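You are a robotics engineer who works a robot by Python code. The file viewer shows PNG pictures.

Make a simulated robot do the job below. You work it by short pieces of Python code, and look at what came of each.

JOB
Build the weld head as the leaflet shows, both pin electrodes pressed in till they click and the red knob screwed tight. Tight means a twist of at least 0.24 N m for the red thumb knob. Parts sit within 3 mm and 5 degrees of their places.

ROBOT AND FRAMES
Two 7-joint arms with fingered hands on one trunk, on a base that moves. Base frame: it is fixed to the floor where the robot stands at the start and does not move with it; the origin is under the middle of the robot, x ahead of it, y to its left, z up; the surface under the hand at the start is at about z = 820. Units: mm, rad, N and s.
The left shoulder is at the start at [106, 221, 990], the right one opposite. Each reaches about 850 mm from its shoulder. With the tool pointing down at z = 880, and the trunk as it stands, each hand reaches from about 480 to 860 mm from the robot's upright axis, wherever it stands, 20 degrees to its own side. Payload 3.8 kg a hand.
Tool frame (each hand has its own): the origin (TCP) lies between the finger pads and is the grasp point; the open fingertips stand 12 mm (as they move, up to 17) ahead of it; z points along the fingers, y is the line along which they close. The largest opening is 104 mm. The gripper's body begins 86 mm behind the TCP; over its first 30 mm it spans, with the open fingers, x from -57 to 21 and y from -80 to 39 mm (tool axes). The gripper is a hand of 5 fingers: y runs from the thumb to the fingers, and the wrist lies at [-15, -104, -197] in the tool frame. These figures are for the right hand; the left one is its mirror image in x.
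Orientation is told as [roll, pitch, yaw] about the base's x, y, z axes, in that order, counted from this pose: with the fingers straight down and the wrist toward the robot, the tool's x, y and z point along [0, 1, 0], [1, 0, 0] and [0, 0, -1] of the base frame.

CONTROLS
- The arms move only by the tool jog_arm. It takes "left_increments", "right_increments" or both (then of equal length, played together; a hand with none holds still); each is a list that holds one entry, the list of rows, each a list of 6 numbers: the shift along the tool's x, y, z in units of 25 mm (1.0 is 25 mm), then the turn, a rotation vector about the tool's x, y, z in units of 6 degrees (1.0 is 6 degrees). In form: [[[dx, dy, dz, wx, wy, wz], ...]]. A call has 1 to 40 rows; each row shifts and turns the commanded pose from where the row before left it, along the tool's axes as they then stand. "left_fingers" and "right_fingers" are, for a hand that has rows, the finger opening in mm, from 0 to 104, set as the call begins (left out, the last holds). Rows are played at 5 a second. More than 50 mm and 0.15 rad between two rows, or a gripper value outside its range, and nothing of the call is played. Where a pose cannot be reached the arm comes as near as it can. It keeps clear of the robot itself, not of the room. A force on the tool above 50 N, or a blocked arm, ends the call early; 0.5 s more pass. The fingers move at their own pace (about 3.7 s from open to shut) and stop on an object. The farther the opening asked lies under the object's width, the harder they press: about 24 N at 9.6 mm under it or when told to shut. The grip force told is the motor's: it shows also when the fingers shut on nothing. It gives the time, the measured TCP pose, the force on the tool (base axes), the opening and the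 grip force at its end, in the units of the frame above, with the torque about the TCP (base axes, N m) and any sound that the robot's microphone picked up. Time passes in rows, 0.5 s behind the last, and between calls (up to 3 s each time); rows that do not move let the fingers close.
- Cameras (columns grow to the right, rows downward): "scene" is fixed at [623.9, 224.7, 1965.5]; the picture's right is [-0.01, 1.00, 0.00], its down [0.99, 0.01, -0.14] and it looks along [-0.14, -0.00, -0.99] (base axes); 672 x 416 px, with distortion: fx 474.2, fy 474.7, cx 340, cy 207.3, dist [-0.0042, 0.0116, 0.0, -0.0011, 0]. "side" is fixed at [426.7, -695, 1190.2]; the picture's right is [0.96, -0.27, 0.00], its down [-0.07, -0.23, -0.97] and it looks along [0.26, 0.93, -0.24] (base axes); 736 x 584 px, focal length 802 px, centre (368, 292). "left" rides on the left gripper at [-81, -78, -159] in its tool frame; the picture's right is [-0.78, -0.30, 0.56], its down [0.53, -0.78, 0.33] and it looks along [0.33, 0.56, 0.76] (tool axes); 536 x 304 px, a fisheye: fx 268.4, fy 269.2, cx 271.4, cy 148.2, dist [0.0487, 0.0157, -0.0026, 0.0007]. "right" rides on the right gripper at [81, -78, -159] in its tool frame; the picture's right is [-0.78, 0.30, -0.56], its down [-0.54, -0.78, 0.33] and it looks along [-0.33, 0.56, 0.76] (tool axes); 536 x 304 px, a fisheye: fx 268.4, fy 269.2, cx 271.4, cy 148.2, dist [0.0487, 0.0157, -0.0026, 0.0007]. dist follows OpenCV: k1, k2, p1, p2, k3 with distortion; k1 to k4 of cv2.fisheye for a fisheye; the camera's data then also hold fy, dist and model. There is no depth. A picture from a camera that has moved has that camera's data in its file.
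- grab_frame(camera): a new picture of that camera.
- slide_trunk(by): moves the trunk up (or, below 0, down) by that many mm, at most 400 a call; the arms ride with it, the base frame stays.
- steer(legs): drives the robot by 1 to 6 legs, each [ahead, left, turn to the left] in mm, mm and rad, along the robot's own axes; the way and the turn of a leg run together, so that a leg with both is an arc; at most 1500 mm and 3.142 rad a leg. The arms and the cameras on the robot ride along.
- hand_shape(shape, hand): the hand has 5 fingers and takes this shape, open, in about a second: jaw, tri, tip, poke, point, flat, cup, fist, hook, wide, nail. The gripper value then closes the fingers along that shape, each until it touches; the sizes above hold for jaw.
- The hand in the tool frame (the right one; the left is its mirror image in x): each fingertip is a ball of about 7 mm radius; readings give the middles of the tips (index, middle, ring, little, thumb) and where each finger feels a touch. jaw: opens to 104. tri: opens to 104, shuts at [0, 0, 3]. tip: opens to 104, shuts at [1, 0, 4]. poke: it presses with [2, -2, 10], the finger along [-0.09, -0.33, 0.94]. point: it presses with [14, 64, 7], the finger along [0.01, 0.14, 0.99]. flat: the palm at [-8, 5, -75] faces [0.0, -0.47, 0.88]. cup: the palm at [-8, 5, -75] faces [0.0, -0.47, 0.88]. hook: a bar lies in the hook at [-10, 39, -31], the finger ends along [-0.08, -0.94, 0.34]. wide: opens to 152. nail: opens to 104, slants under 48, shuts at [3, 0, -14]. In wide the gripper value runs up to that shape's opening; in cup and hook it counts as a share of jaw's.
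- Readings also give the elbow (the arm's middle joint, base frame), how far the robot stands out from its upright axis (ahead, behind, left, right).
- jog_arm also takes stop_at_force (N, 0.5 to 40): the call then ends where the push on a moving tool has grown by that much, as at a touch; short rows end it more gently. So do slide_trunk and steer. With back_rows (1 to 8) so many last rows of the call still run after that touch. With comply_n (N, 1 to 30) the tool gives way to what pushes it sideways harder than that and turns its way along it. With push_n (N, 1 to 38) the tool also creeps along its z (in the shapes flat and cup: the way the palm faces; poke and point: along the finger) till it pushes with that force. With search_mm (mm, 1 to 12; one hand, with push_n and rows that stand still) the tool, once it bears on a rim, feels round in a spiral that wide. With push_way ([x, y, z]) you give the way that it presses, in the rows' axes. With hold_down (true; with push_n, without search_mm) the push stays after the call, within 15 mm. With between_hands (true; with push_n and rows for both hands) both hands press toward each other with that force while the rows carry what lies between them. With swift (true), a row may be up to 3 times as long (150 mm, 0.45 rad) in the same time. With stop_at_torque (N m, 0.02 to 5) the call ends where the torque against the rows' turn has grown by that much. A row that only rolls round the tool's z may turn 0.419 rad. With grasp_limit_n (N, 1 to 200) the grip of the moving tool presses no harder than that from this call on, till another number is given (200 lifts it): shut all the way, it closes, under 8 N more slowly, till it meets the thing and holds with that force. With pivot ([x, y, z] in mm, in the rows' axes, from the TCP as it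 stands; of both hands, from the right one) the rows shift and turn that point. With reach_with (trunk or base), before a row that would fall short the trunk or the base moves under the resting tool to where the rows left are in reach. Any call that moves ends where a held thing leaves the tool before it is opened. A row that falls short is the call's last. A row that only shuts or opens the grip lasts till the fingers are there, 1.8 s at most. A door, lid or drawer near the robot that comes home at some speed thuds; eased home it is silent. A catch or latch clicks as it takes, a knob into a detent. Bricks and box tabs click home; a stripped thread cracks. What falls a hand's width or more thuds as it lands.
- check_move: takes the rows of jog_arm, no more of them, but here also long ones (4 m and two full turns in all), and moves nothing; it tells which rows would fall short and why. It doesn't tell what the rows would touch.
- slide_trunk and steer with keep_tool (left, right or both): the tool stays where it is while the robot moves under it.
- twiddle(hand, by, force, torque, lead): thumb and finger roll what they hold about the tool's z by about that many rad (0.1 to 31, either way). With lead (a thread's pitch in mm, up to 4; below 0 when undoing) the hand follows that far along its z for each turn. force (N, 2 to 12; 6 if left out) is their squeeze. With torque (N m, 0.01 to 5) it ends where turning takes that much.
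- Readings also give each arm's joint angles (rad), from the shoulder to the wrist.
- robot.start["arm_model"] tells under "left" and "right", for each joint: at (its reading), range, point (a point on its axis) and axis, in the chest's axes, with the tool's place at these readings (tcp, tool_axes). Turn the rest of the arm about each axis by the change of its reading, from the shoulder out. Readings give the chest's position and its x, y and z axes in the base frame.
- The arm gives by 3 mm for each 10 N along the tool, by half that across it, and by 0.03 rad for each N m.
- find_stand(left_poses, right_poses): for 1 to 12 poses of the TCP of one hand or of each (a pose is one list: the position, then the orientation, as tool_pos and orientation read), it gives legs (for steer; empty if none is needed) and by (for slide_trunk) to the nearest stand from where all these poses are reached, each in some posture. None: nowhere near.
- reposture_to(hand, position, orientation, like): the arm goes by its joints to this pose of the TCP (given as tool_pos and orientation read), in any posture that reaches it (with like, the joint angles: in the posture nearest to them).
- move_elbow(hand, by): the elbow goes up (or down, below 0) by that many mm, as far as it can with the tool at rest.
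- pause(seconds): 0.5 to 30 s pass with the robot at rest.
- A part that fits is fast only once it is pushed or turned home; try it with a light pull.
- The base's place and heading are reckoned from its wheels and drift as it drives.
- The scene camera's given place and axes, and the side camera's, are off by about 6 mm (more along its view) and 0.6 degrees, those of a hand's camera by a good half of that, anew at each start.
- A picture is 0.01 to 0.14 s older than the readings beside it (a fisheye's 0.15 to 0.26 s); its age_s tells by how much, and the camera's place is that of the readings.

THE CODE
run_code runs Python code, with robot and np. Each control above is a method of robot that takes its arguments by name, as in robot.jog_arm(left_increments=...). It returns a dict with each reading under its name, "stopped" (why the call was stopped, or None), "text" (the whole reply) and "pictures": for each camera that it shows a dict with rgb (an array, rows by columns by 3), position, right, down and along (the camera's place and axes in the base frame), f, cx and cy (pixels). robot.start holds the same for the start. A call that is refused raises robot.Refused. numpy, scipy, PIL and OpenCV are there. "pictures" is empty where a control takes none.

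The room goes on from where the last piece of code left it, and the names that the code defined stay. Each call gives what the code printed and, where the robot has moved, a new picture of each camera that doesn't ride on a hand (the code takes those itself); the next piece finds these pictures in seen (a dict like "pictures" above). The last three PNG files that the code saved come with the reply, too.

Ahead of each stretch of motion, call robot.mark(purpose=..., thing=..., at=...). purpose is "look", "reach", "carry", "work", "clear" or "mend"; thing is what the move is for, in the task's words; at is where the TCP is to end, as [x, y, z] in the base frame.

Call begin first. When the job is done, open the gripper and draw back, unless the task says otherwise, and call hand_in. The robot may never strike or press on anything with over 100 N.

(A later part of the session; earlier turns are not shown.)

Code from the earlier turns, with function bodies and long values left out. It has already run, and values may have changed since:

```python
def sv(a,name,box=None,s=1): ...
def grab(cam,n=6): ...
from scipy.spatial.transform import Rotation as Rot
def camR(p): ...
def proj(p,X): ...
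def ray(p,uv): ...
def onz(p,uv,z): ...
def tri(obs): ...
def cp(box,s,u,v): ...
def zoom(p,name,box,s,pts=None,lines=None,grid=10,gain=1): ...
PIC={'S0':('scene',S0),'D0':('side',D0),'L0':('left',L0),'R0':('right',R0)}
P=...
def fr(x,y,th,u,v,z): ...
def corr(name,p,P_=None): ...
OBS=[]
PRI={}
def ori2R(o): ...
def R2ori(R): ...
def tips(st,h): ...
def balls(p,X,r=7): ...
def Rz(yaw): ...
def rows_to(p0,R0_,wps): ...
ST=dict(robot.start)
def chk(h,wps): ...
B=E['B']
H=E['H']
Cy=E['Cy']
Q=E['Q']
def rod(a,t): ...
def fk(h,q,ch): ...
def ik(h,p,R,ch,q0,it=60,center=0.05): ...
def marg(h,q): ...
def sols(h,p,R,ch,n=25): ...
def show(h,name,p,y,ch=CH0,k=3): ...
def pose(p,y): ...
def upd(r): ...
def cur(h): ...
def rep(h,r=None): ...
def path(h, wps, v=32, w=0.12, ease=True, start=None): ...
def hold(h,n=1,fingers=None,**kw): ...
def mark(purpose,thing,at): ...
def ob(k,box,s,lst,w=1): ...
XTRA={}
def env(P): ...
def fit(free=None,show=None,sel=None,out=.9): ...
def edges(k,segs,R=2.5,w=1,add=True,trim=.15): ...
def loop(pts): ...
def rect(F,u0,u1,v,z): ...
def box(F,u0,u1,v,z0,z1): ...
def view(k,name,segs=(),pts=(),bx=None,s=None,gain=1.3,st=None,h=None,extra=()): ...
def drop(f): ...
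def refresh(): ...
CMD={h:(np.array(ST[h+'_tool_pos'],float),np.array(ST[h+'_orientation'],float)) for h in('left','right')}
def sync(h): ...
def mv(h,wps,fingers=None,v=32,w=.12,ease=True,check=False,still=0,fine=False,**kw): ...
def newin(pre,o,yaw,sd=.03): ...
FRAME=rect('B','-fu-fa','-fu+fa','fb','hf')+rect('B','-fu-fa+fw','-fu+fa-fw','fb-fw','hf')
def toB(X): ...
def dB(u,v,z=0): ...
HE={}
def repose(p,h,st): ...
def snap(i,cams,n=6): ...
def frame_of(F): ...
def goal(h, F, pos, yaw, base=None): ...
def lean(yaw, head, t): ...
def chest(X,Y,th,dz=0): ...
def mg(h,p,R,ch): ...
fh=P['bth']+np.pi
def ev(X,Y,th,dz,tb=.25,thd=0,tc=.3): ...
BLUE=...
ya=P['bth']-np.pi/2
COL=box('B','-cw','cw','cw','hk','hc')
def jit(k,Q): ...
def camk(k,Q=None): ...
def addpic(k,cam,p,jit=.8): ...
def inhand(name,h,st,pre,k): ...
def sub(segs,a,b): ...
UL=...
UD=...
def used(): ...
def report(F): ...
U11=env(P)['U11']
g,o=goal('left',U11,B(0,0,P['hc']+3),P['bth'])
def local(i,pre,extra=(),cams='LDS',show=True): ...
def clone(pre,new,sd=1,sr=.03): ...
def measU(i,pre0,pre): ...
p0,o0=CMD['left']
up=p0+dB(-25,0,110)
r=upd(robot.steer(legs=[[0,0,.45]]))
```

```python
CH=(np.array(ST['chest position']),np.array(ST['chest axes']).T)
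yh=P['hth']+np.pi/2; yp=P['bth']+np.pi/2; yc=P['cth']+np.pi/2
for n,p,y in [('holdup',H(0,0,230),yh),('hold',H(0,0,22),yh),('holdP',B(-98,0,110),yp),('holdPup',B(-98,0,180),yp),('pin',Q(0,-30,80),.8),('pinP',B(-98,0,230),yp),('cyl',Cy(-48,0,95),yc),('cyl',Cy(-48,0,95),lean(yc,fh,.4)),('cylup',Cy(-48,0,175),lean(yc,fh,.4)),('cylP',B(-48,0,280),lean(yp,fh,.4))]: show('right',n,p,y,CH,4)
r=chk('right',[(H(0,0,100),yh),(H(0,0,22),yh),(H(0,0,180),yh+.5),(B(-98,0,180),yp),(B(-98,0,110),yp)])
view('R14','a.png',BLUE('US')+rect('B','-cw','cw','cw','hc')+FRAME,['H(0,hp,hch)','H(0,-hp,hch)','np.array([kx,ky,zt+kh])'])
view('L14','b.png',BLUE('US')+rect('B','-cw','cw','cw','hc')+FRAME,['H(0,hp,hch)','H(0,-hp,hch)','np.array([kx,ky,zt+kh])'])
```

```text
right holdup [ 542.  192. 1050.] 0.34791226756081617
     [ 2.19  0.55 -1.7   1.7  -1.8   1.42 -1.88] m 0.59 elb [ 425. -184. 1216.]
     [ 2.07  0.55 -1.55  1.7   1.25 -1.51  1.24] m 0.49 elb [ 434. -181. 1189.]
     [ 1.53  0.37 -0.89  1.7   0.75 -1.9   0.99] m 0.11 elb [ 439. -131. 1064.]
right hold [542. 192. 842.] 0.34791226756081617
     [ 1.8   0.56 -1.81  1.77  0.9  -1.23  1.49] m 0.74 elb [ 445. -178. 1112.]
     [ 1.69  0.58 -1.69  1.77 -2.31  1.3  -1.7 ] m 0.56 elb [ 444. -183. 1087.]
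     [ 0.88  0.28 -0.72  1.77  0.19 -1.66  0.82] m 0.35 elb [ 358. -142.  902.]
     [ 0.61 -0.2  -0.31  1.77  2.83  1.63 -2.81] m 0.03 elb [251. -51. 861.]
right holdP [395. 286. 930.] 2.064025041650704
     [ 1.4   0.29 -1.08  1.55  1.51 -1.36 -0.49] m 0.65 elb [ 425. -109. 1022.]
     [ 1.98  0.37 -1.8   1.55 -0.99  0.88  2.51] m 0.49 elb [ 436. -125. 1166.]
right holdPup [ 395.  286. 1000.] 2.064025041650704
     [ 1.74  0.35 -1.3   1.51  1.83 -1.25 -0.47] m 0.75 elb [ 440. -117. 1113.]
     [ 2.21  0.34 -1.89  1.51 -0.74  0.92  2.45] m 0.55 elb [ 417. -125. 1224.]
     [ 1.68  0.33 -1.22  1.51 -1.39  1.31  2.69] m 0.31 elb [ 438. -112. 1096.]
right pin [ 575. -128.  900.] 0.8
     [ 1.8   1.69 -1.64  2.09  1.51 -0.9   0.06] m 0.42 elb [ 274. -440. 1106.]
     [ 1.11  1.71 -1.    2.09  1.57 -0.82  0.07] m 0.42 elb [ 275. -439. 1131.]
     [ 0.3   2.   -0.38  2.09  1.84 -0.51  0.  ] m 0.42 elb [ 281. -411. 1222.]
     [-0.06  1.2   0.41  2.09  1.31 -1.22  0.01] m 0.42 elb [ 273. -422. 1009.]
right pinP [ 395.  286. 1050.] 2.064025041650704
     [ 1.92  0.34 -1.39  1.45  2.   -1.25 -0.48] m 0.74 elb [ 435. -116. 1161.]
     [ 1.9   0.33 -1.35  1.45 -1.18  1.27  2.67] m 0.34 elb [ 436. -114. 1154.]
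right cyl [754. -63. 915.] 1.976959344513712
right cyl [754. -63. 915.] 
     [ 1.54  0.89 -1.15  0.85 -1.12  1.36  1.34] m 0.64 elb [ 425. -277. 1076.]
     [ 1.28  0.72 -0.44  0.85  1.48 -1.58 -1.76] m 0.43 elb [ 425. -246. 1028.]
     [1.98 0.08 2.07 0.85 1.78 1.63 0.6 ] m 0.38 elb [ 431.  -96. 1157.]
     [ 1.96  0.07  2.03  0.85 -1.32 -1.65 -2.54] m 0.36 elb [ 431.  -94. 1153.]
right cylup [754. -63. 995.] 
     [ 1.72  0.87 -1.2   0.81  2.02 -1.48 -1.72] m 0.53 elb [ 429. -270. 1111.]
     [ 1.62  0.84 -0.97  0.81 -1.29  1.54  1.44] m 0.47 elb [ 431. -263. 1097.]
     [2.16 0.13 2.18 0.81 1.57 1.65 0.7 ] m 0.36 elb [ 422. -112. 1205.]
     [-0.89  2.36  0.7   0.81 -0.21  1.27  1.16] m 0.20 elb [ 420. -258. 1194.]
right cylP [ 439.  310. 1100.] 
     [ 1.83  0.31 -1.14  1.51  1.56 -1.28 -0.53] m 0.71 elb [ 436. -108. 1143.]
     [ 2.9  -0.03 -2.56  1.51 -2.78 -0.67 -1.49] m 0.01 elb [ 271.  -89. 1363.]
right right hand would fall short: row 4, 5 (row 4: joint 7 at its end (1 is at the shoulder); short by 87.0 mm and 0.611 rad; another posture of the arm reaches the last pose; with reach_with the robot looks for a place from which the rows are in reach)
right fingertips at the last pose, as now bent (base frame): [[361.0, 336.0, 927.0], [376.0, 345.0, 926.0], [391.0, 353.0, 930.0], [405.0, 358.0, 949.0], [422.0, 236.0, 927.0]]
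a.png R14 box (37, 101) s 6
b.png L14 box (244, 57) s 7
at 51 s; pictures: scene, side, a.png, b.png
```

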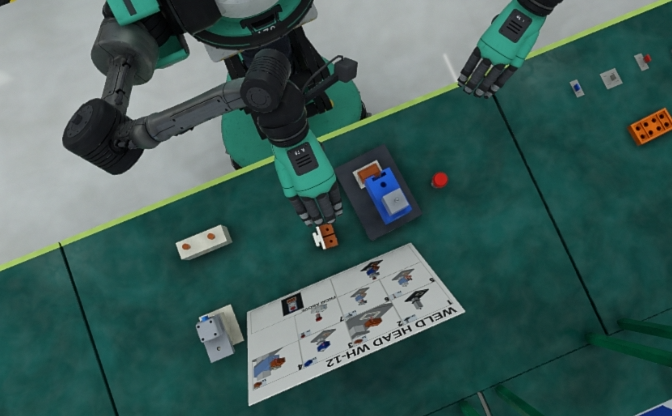

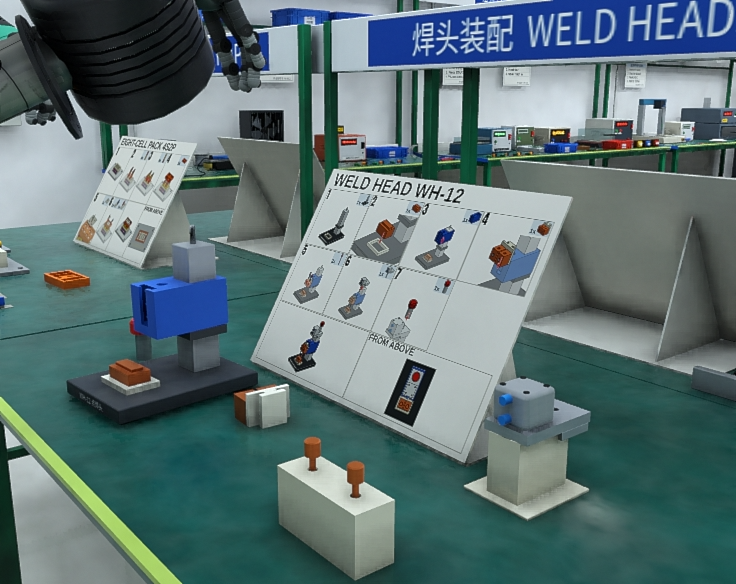

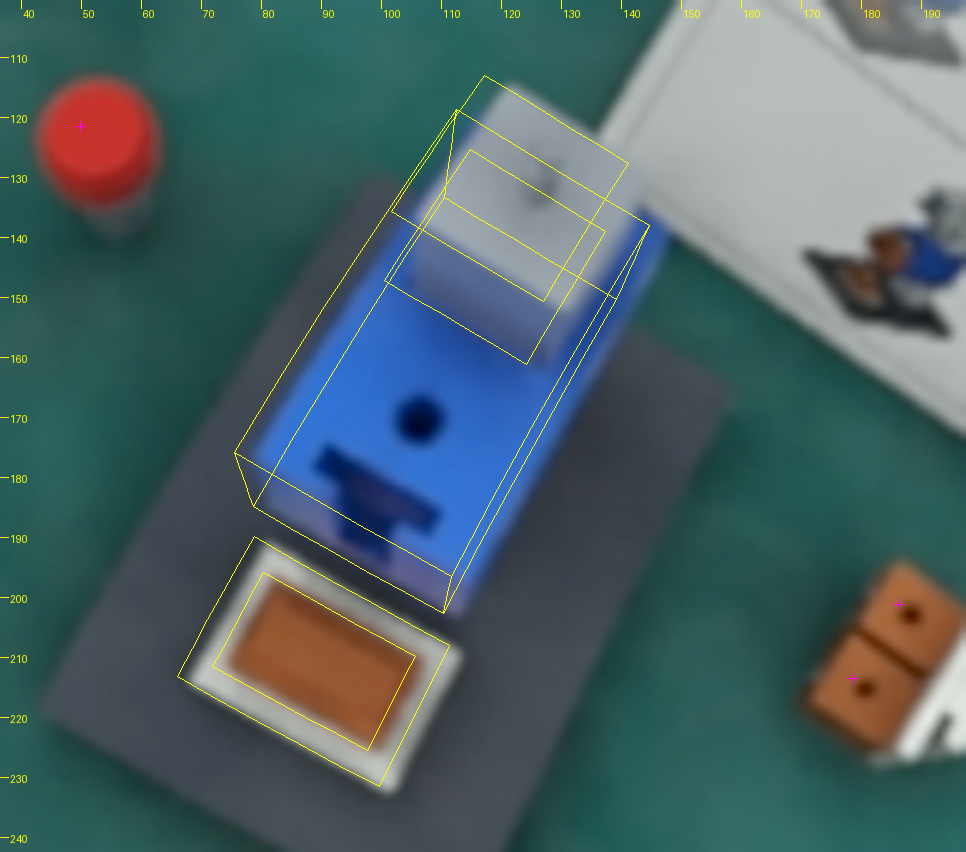

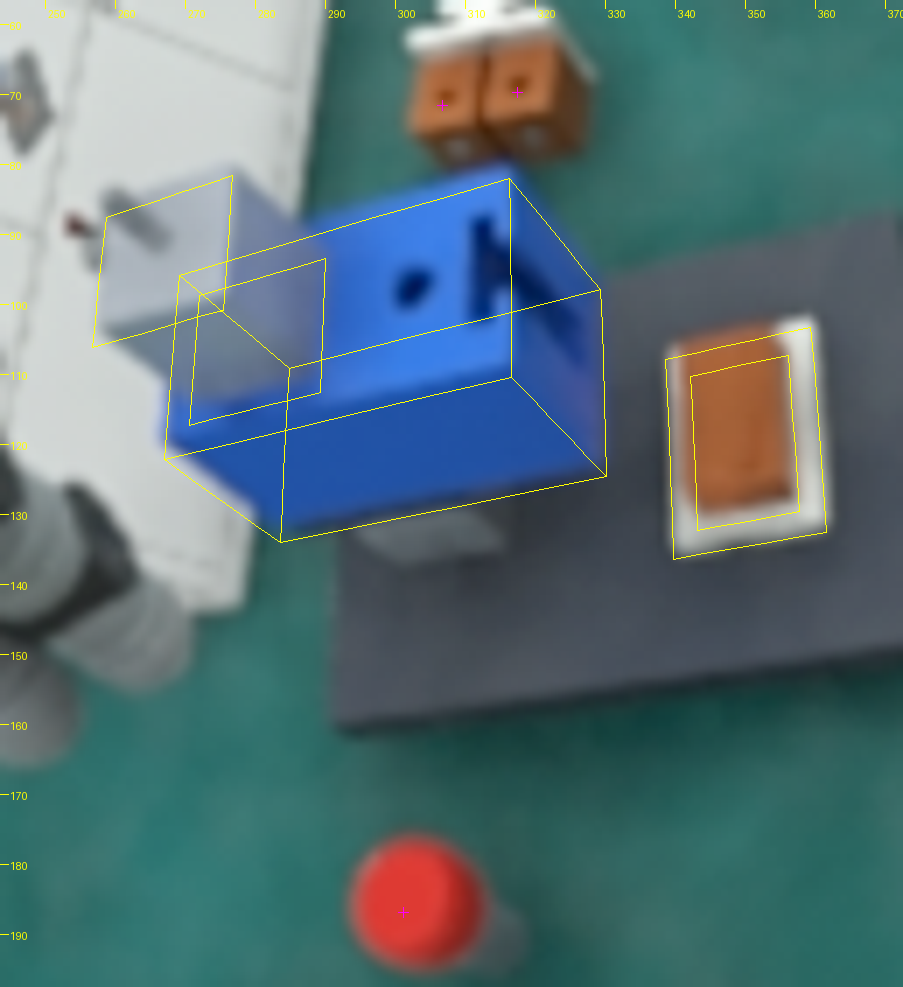

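```python
P.update(odx=0.,ody=0.,odth=0.); PRI.update(odx=(0,4),ody=(0,4),odth=(0,.01))
def tcp_of(k):
    cam,p=PIC[k]; R=(HE[cam][1].T@camR(p)).T; return p['position']-R@HE[cam][0]
def jit(k,Q):
    j=np.array([Q.get(f'{k}_{i}',0.) for i in range(6)]); t=j[:3]; R=Rot.from_rotvec(j[3:]*1e-3).as_matrix()
    if int(k[1:])>=14:
        Ro=rod([0,0,1],Q['odth']); tcp=tcp_of(k); t=t+Ro@tcp-tcp+[Q['odx'],Q['ody'],0]; R=R@Ro
    return t,R
def W(p): return rod([0,0,1],-P['odth'])@(np.array(p,float)-[P['odx'],P['ody'],0])
P.update(vx=0.,vy=0.,vz=0.,vth=0.,vpth=0.); PRI.update(vx=(0,.5),vy=(0,.5),vz=(0,.5),vth=(0,.015),vpth=(0,.01))
XTRA['US']=lambda P:(lambda u,v,z:fr(P['bx']+P['vx'],P['by']+P['vy'],P['bth']+P['vth'],u+z*P['vpth'],v,P['zt']+P['hk']+P['vz']+z-u*P['vpth']))
KN='np.array([kx,ky,zt+kh])'
ob('R14',(37,101),6,[('B(cw,cw,hc)',510,80),('B(-cw,-cw,hc)',566,312),('B(-cw,cw,hc)',413,220),('US(-ur,0,uh)',420,419),('US(-ut,utw,uh)',326,443),('US(-ut,-utw,uh)',444,511),('US(-ut2,utw,uh)',311,469),('US(-ut2,-utw,uh)',431,537),('US(-uf,uw,uh)',251,460),('B(-fu-fa,-fb,hf)',391,796),('B(-fu+fa,-fb,hf)',463,655),('B(-fu-fa,fb,hf)',189,686),('B(-fu+fa,fb,hf)',266,544),('H(0,hp,hch)',910,614),('H(0,-hp,hch)',864,688),(KN,97,127)])
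ob('L14',(244,57),7,[('B(-cw,-cw,hc)',236,163),('US(-ur,0,uh)',414,288),('US(-ut,utw,uh)',469,324),('US(-ut,-utw,uh)',471,218),('US(-uf,-uw,uh)',512,163),('B(-fu-fa,-fb,hf)',812,317),('B(-fu-fa,fb,hf)',828,526),('B(-fu+fa,fb,hf)',675,553),('H(0,hp,hch)',446,97),('H(0,-hp,hch)',519,83),(KN,405,896)])
edges('D14',sub(UD,'U','US')+[('US(-uf,uw,uh)','US(-30,uw,uh)'),('US(-40,-uw,uh)','US(ub,-uw,uh)')],R=1.8)
edges('S14',rect('US','-uf','ub','uw','uh'),R=1.2)
def prune(keep):
    ks=set(o[0] for o in OBS); return [k for k in used() if not k.startswith(keep)]
import time; t=time.time()
fit(free=used(),show=['od','v','z','right','b','h','k','R14','L14'],out=1.2); refresh(); print(time.time()-t)
q0=np.array(ST['right_joint angles'])
tp=W(H(25,-40,260)); q1,e=ik('right',tp,Rz(yh),CH,[2.07,.55,-1.55,1.7,1.25,-1.51,1.24]); print(tp,q1,e)
for s in np.linspace(0,1,11):
    t,R,pts,_=fk('right',q0+s*(q1-q0),CH); print(t.round(),(t+R@HE['right'][0]).round(),round(t[0]*.916+t[1]*.401))
```

```text
D14 0.7 0.4 | 0.4 0.3 | 0.2 -0.1 | -0.2 -0.6 | -0.5 -0.5 | -1.1 | -0.7 -0.8 | 1.7! -1.0 | -1.8! -1.8! |
S14 -0.2 1.1! | 1.1! 1.1! | -0.3 0.1 | 0.0 -0.2 |
rms 0.24 {'S12': 0.06, 'L4': 0.28, 'L8': 0.27, 'S11': 0.11, 'L14': 0.28, 'R0': 0.28, 'R14': 0.26, 'L5': 0.27, 'D4': 0.36, 'L1': 0.25, 'S14': 0.13, 'L12': 0.1, 'L0': 0.21, 'D5': 0.18, 'S0': 0.22, 'D0': 0.35, 'L3': 0.28, 'D12': 0.13, 'L7': 0.23, 'D3': 0.3, 'D14': 0.15, 'D11': 0.15, 'L11': 0.13}
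zt=819.9±0.8, bx=481.5±0.4, by=332.4±0.5, bth=0.493±0.002, hb=21.0±0.3, hf=28.2±0.3, hc=184.1±0.4, hs=209.1±0.6, kw=27.6±0.2, hk=79.3±0.3, hx=541.8±0.6, hy=192.7±0.6, hth=-1.222±0.005, hp=14.6±0.2, hcf=11.9±0.3, hcw=27.5±0.2, hch=30.5±0.4, htb=35.8±0.4, htw=16.2±0.2, hth_=40.7±0.3, hpb=23.8±0.4, hpw=27.6±0.3, kx=412.0±0.6, ky=451.0±0.7, kh=57.7±0.9, right0=0.2±1.2, right1=1.3±1.1, right2=4.9±1.1, right3=-1.2±2.3, right4=-4.1±2.1, right5=3.5±2.2, hb0=3.7±0.4, L14_0=0.5±0.7, L14_1=-0.1±0.7, L14_2=0.2±0.7, L14_3=-1.1±1.9, L14_4=-0.1±2.0, L14_5=-0.3±2.1, R14_0=-0.5±0.7, R14_1=0.1±0.7, R14_2=-0.7±0.7, R14_3=-0.6±2.0, R14_4=-1.8±2.0, R14_5=1.5±2.2, odx=-0.3±1.3, ody=1.9±1.5, odth=0.005±0.003, vx=0.3±0.3, vy=0.1±0.3, vz=0.7±0.3, vth=-0.000±0.004, vpth=-0.004±0.004
out D0 B(-pf,-pw,hb) [-0.4  -1.27]
3.487095594406128
[ 513.87  150.88 1079.92] [ 2.26  0.67 -1.64  1.86  1.4  -1.5   1.27] 4.274649865114498e-14
[ 480.  183. 1203.] [ 375.  224. 1362.] 513
[ 409.  251. 1205.] [ 371.  230. 1395.] 476
[ 340.  295. 1245.] [ 394.  224. 1418.] 430
[ 305.  319. 1311.] [ 435.  214. 1412.] 407
[ 320.  329. 1376.] [ 469.  204. 1370.] 425
[ 379.  331. 1411.] [ 474.  195. 1310.] 480
[ 457.  325. 1398.] [ 447.  188. 1259.] 549
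[ 524.  306. 1337.] [ 407.  186. 1238.] 603
[ 560.  271. 1247.] [ 382.  192. 1242.] 621
[ 554.  218. 1153.] [ 386.  200. 1250.] 595
[ 514.  151. 1080.] [ 413.  201. 1239.] 531
at 51 s; pictures: none, as the robot has not moved
```

```python
mark('reach','electrode holder',W(H(0,0,22)))
try:
    r=upd(robot.reposture_to(hand='right',position=[float(x) for x in tp],orientation=[0,0,float(yh)],like=[float(x) for x in q1])); rep('right',r); print(r['right_joint angles'],r['chest position'])
    CMD['right']=(tp,np.array([0,0,yh]))
    r=chk('right',[(H(0,0,100),yh),(H(0,0,22),yh),(H(0,0,180),yh+.5),(B(-98,0,180),yp),(B(-98,0,110),yp)])
except robot.Refused as e: print(e)
```

```text
t 57.1 stopped: None | right [513.1, 151.1, 1080.0] [-0.001, 0.002, 0.35] F [-0.6, -0.9, -0.1] T [0.01, -0.02, 0.0] w 103.6 gf 0.0
[2.196, 0.677, -1.573, 1.859, 1.361, -1.545, 1.264] [21.2, 9.6, 1115.9]
right every row is in reach
right fingertips at the last pose, as now bent (base frame): [[364.0, 335.0, 927.0], [378.0, 343.0, 926.0], [393.0, 352.0, 930.0], [408.0, 357.0, 949.0], [424.0, 234.0, 928.0]]
at 57 s; pictures: scene, side
```

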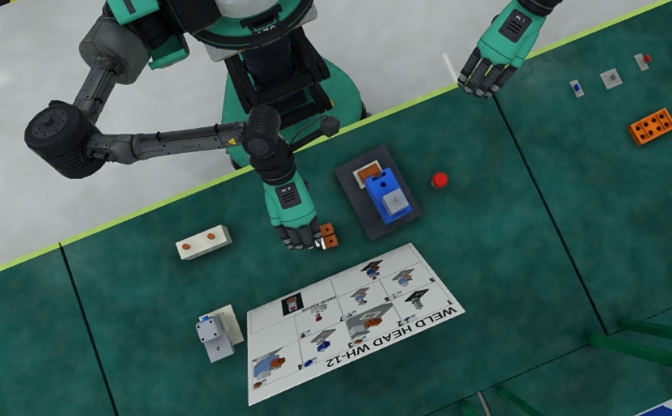

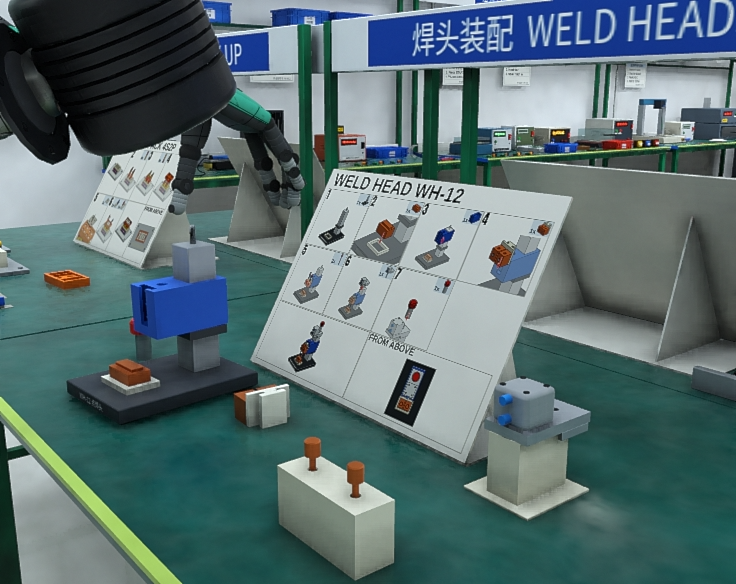

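```python
r=upd(robot.hand_shape(shape='tri',hand='right'))
yh=P['hth']+np.pi/2-P['odth']
r=mv('right',[(W(H(8,-5,130)),yh),(W(H(2,0,62)),yh)],fingers=72)
print(r['right_fingertips'])
snap(15,['left','right','side','scene'])
P.update(hpf=17.,htf=28.7,hnw=7.5)
HOLD=lambda F:box(F,'-hcf','hpf','hcw',0,'hch')+box(F,'hpf','hpb','hpw',0,'hth_')+box(F,'htf','htb','htw',0,'hth_')
view('R15','a.png',HOLD('H'),['H(0,hp,hch)','H(0,-hp,hch)'],st=ST15,h='right')
p,R=cur('right'); grid=[[p+R@[-28,-60,z],p+R@[-28,60,z]] for z in (0,-20,-30,-40)]+[[p+R@[-28,y,0],p+R@[-28,y,-60]] for y in (0,20)]
view('D15','b.png',HOLD('H'),st=ST15,h='right',extra=grid,gain=1.8)
sv(R15['rgb'],'c.png',s=2)
```

```text
t 60.1 stopped: None | right [544.7, 185.5, 881.7] [-0.002, 0.001, 0.344] F [-0.2, 0.3, -0.7] T [0.02, 0.04, -0.04] w 72.2 gf 0.2
    {"right joints allow a turn about the tool's z of": [2.094, -2.793]}
   meas-cmd [ 0.91 -0.5  -0.22]
[[9.0, 42.8, 3.8], [-8.1, 42.8, 4.0], [-24.7, -6.6, -55.5], [-36.2, -7.9, -62.0], [0.0, -44.3, 2.4]]
a.png R15 box (190, 128) s 7
b.png D15 box (208, 308) s 8
at 60 s; pictures: scene, side, a.png, b.png, c.png
```

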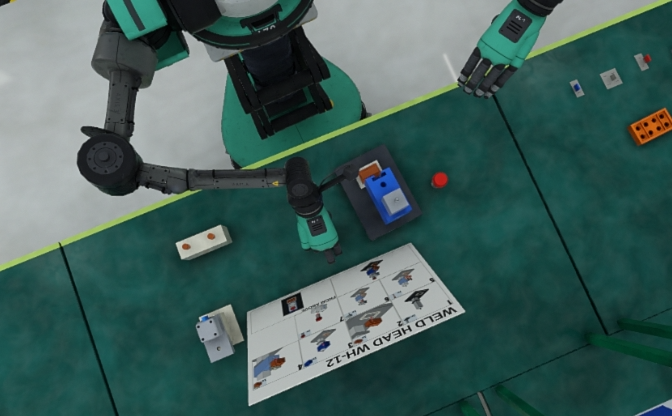

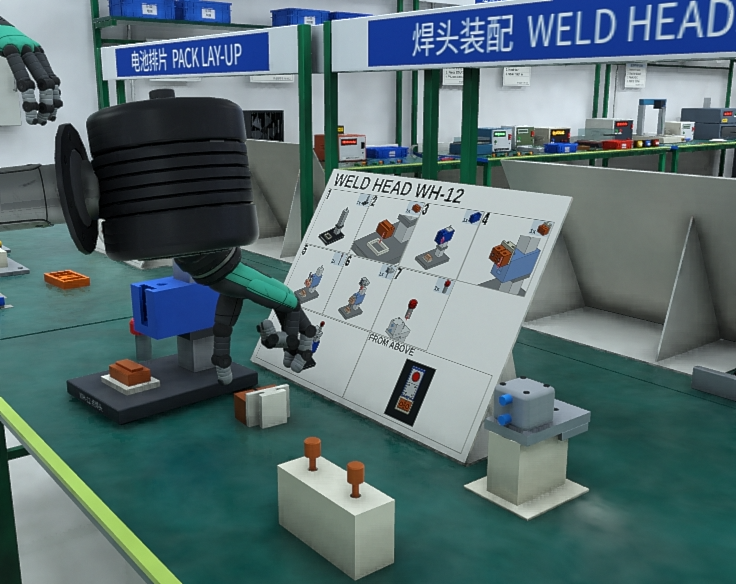

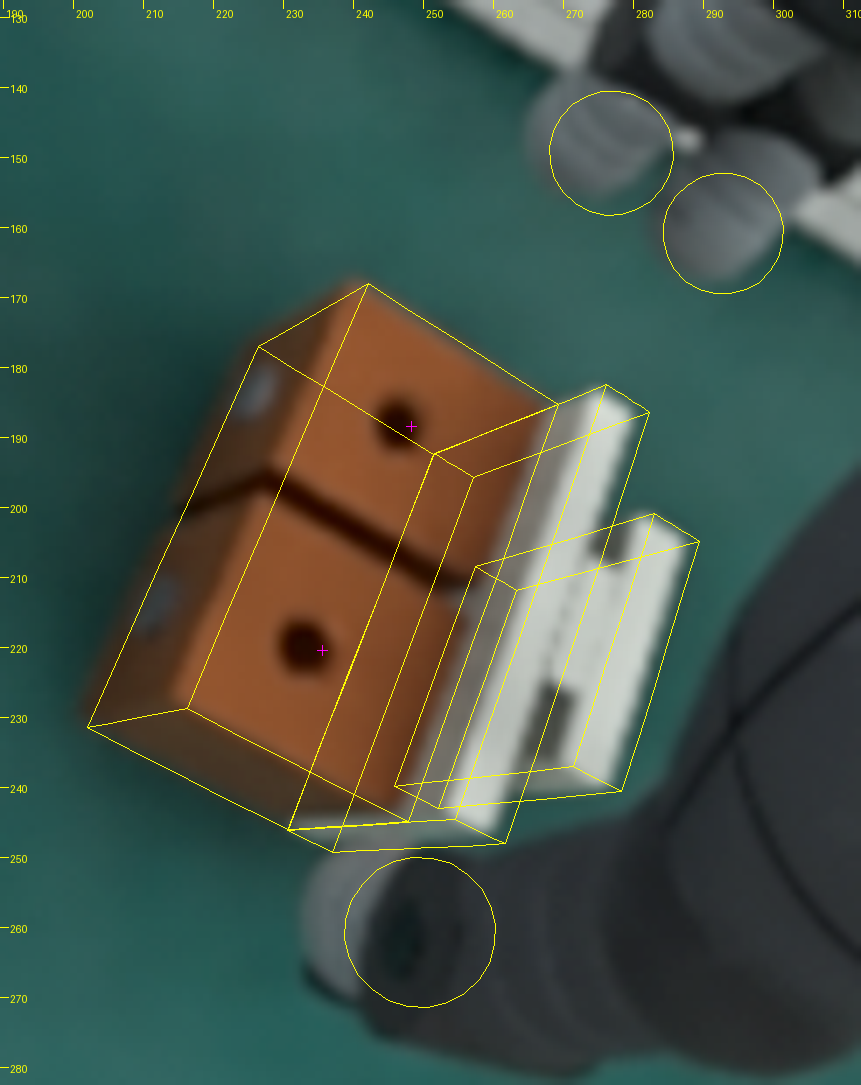

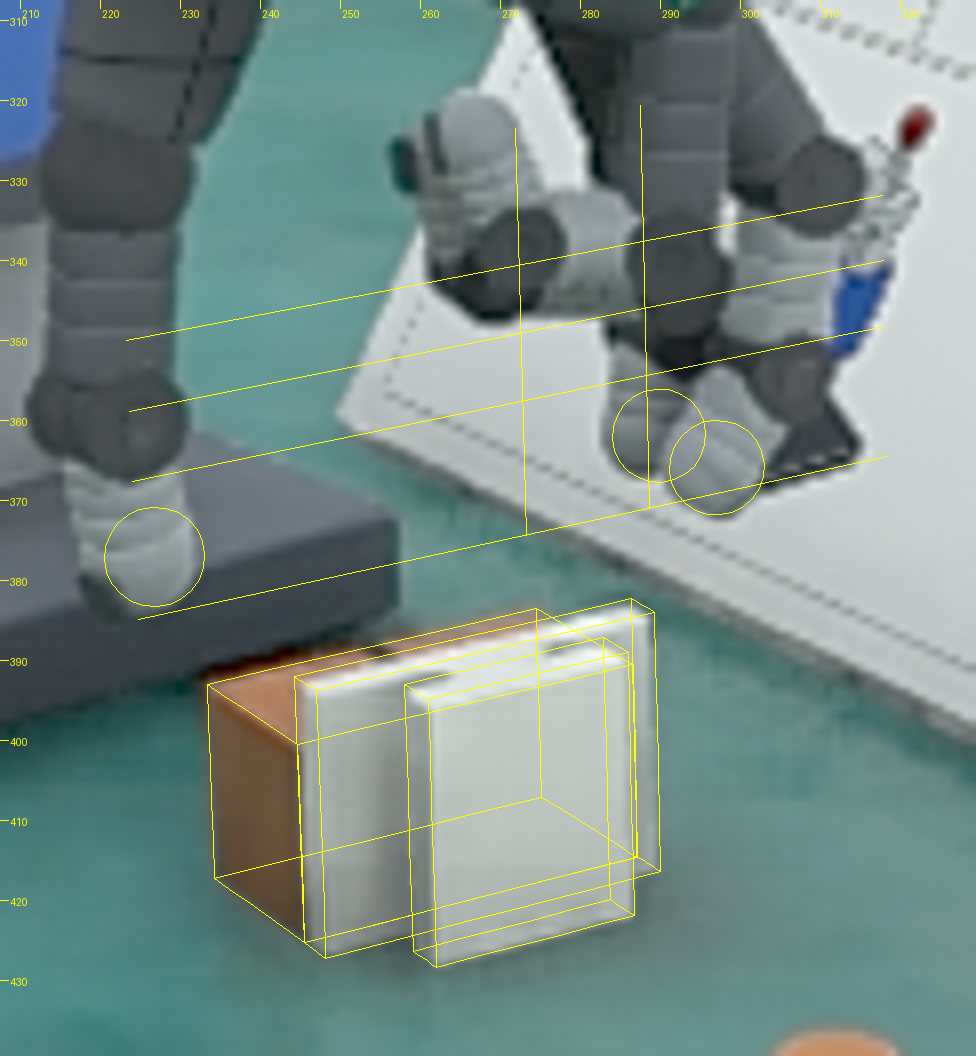

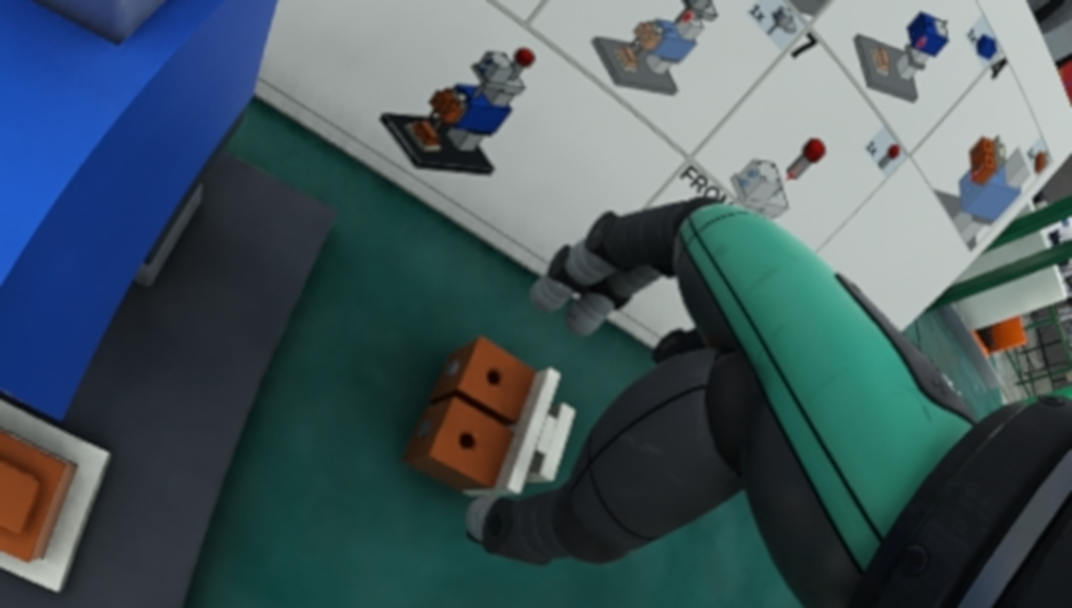

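```python
def tipfun(k,h,st):
    p=np.array(st[h+'_tool_pos']);R=ori2R(st[h+'_orientation']);T=np.array(st[h+'_fingertips'])
    def mk(P):
        j,Rj=jit(k,P); return lambda i:p+j+Rj@R@T[i]
    XTRA['T'+k]=mk
tipfun('R15','right',ST15)
ob('R15',(190,128),7,[('TR15(0)',590,143),('TR15(1)',704,225),('TR15(4)',378,922)],.2)
ob('D15',(208,308),8,[('TR15(0)',655,436),('TR15(1)',714,470),('TR15(4)',142,561)],.3)
ob('R15',(190,128),7,[('H(0,hp,hch)',397,423),('H(0,-hp,hch)',304,646),('H(-hcf,hcw,hch)',352,274),('H(-hcf,-hcw,hch)',168,700)])
fit(free=used(),show=['od','right','h','R15'],out=1.3)
HR=[('H(-hcf,hcw,hch)','H(hpf,hcw,hch)'),('H(-hcf,2,hch)','H(-hcf,hcw,hch)'),('H(-hcf,-2,hch)','H(-hcf,-hcw,hch)'),('H(-hcf,hcw,0)','H(-hcf,hcw,hch)'),('H(-hcf,-hcw,0)','H(-hcf,hcw,0)'),('H(hpf,-hpw,hth_)','H(hpf,hpw,hth_)'),('H(hpf,-hpw,hch)','H(hpf,hpw,hch)'),('H(hpb,htw,hth_)','H(hpb,hpw,hth_)'),('H(htb,-htw,hth_)','H(htb,htw,hth_)'),('H(htf,htw,hth_)','H(htb,htw,hth_)'),('H(hpf,hpw,hth_)','H(hpb,hpw,hth_)'),('H(htf,hnw,hth_)','H(htf,htw,hth_)')]
HR2=[('H(-hcf,-hcw,hch)','H(hpf,-hcw,hch)'),('H(htf,-htw,hth_)','H(htb,-htw,hth_)'),('H(htf,-hnw,hth_)','H(htf,-htw,hth_)'),('H(hpb,-hnw,hth_)','H(hpb,-hpw,hth_)'),('H(hpb,-hnw,hth_)','H(htf,-hnw,hth_)'),('H(hpb,hnw,hth_)','H(htf,hnw,hth_)')]
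edges('R15',HR+HR2,R=2)
HD=[('H(-hcf,-hcw,0)','H(-hcf,-hcw,hch)'),('H(hpb,hpw,0)','H(hpb,hpw,hth_)'),('H(htb,-htw,0)','H(htb,htw,0)'),('H(hpf,-hpw,0)','H(hpf,-hpw,hch)')]
edges('D15',HD,R=1.6)
fit(free=used(),show=['od','right','h','R15'],out=1.3); refresh()
view('R15','a.png',HOLD('H'),['H(0,hp,hch)','H(0,-hp,hch)','TR15(0)','TR15(1)','TR15(4)'])
def truepose(k,h):
    j,Rj=jit(k,P); return np.array(ST[h+'_tool_pos'])+j, Rj@ori2R(ST[h+'_orientation'])
pt,Rt=truepose('R15','right'); print(pt,H(3,0,26),R2ori(Rt),P['hth']+np.pi/2)
```

```text
rms 0.24 {'S12': 0.06, 'L4': 0.28, 'L8': 0.27, 'S11': 0.1, 'L14': 0.27, 'R0': 0.27, 'R14': 0.27, 'L5': 0.27, 'R15': 0.21, 'D4': 0.36, 'L1': 0.28, 'S14': 0.13, 'L12': 0.1, 'L0': 0.21, 'D5': 0.17, 'S0': 0.22, 'D0': 0.35, 'L3': 0.29, 'D12': 0.13, 'L7': 0.23, 'D3': 0.29, 'D14': 0.15, 'D15': 0.16, 'D11': 0.15, 'L11': 0.13}
hb=21.0±0.3, hf=28.2±0.3, hc=183.9±0.4, hs=208.8±0.6, hk=79.3±0.3, hx=542.0±0.5, hy=193.2±0.5, hth=-1.222±0.004, hp=14.6±0.1, hcf=12.0±0.2, hcw=27.4±0.2, hch=30.3±0.4, htb=35.7±0.3, htw=16.2±0.2, hth_=40.7±0.3, hpb=23.7±0.4, hpw=27.5±0.3, right0=0.0±0.7, right1=0.2±0.7, right2=5.2±0.9, right3=-2.1±2.2, right4=-3.1±2.1, right5=4.8±2.0, hb0=3.7±0.4, odx=-0.1±1.0, ody=0.7±1.4, odth=0.005±0.003, R15_0=0.4±0.6, R15_1=-0.9±0.6, R15_2=-0.1±0.6, R15_3=-0.3±2.5, R15_4=-0.1±2.5, R15_5=0.2±2.4, hpf=17.0±1000.0, htf=28.7±1000.0, hnw=7.5±1000.0
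R15 0.0 0.1 | 0.3 0.2 | -0.2 -0.2 | 0.6 0.5 | 0.2 0.1 | 0.6 0.5 | 0.9 0.8 | -0.1 | 0.1 0.1 | 0.5 | 1.1 | -0.1 | -0.6 -0.5 | 0.5 | 0.1 | 0.3 0.3 | 0.8 | -0.1 |
D15 0.3 -0.2 | -0.4 -0.8 | -0.1 -0.1 | 0.4 0.5 |
rms 0.23 {'S12': 0.06, 'L4': 0.28, 'L8': 0.27, 'S11': 0.1, 'L14': 0.27, 'R0': 0.28, 'R14': 0.27, 'L5': 0.27, 'R15': 0.15, 'D4': 0.36, 'L1': 0.28, 'S14': 0.13, 'L12': 0.1, 'L0': 0.21, 'D5': 0.17, 'S0': 0.22, 'D0': 0.35, 'L3': 0.29, 'D12': 0.13, 'L7': 0.24, 'D3': 0.3, 'D14': 0.15, 'D15': 0.16, 'D11': 0.15, 'L11': 0.13}
hb=21.0±0.3, hf=28.1±0.3, hc=183.9±0.4, hs=208.8±0.6, hk=79.3±0.3, hx=541.9±0.5, hy=193.3±0.5, hth=-1.224±0.004, hp=14.6±0.1, hcf=11.9±0.2, hcw=27.3±0.1, hch=30.5±0.3, htb=35.9±0.2, htw=16.2±0.1, hth_=40.5±0.3, hpb=23.7±0.2, hpw=27.2±0.2, right0=0.1±0.7, right1=0.2±0.7, right2=4.8±0.8, right3=-2.1±2.2, right4=-3.1±2.0, right5=4.9±2.0, hb0=3.7±0.4, odx=0.1±1.0, ody=0.4±1.4, odth=0.005±0.002, R15_0=0.4±0.6, R15_1=-0.9±0.6, R15_2=0.1±0.6, R15_3=-0.2±2.3, R15_4=-0.1±2.4, R15_5=1.1±2.3, hpf=17.7±0.2, htf=28.8±0.3, hnw=7.9±0.2
a.png R15 box (187, 135) s 8
[544.14 187.94 881.77] [542.94 190.47 846.38] [-0.    0.    0.35] 0.3472148247085891
at 60 s; pictures: a.png
```

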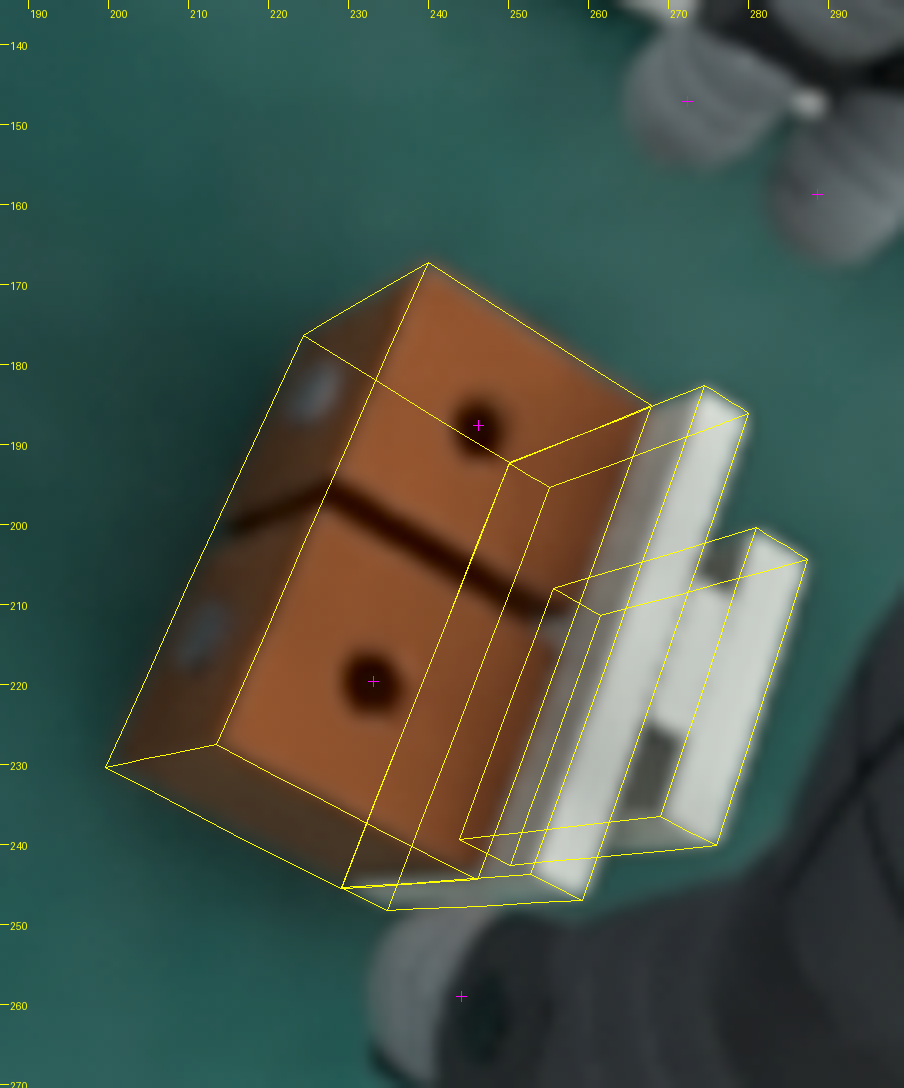

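```python
g=CMD['right'][0]+H(3.5,1,25.5)-pt
mark('reach','electrode holder',g)
r=mv('right',[(g,yh)],v=14)
r=hold('right',1,fingers=34); print(r['right_fingertips'])
T=r.get('right_touch')
if T and T[0] and T[1] and T[4]:
    yp=P['bth']+np.pi/2-P['odth']
    hov=W(B(-99+3.5,1,140+25.5+6))
    mark('carry','electrode holder',hov-[0,0,55])
    r=mv('right',[(g+[0,0,35],yh),([505,185,955],.8),([425,235,1005],1.7),(hov+[0,0,12],yp),(hov,yp)],v=28,w=.12,still=1)
    snap(16,['left','right','side','scene'])
    newin('ha',[3.5,-1.5,25.5],-np.pi/2,sd=.1); inhand('H16','right',ST,'ha','R16')
    SLOT=loop(['US(-ut,-utw,uh)','US(-ut,utw,uh)','US(-ut2,utw,uh)','US(-ut2,unw,uh)','US(-uf,unw,uh)','US(-uf,-unw,uh)','US(-ut2,-unw,uh)','US(-ut2,-utw,uh)'])
    view('R16','a.png',HOLD('H16')+SLOT+BLUE('US'),['H16(0,hp,hch)','H16(0,-hp,hch)','US(-ur,0,uh)'])
    view('L16','b.png',HOLD('H16')+SLOT+BLUE('US'),['H16(0,hp,hch)','H16(0,-hp,hch)'])
    view('D16','c.png',HOLD('H16')+SLOT+BLUE('US'),['H16(0,hp,hch)','H16(0,-hp,hch)'])
```

```text
t 61.5 stopped: None | right [545.0, 187.9, 845.0] [-0.002, 0.001, 0.344] F [0.3, -0.1, -0.3] T [0.04, 0.02, 0.01] w 72.2 gf 0.1
    {"right joints allow a turn about the tool's z of": [2.094, -2.618]}
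   meas-cmd [ 1.29 -0.5  -1.03]
t 62.8 stopped: None | right [544.7, 187.8, 845.0] [0.0, 0.001, 0.344] F [-0.4, -0.5, 1.5] T [0.01, 0.03, -0.02] w 44.0 gf 24.4
    {'left_mean force': [-0.04, -0.21, -0.33], 'right_mean force': [-0.01, 0.37, 0.11], 'right_touch': [[8.2, 26.4, 4.4], [-8.0, 26.1, 4.0], None, None, [-0.4, -27.8, 3.3]], "right joints allow a turn about the tool's z of": [2.094, -2.618]}
[[8.0, 30.1, 3.7], [-8.3, 31.6, 3.8], [-24.6, -6.5, -59.6], [-36.2, -8.1, -66.4], [-0.1, -31.7, 2.9]]
t 66.9 stopped: None | right [398.7, 286.8, 991.0] [0.0, -0.002, 2.057] F [-0.7, 0.4, -4.0] T [-0.01, 0.03, 0.01] w 42.4 gf 20.9
    {'right_touch': [[9.1, 26.1, 4.0], [-8.0, 26.4, 3.9], None, None, [0.7, -28.3, 2.6]], "right joints allow a turn about the tool's z of": [3.316, -1.396]}
   meas-cmd [ 0.17  1.09 -0.88]
a.png R16 box (206, 144) s 6
b.png L16 box (255, 53) s 11
c.png D16 box (89, 235) s 7
at 67 s; pictures: scene, side, a.png, b.png, c.png
```

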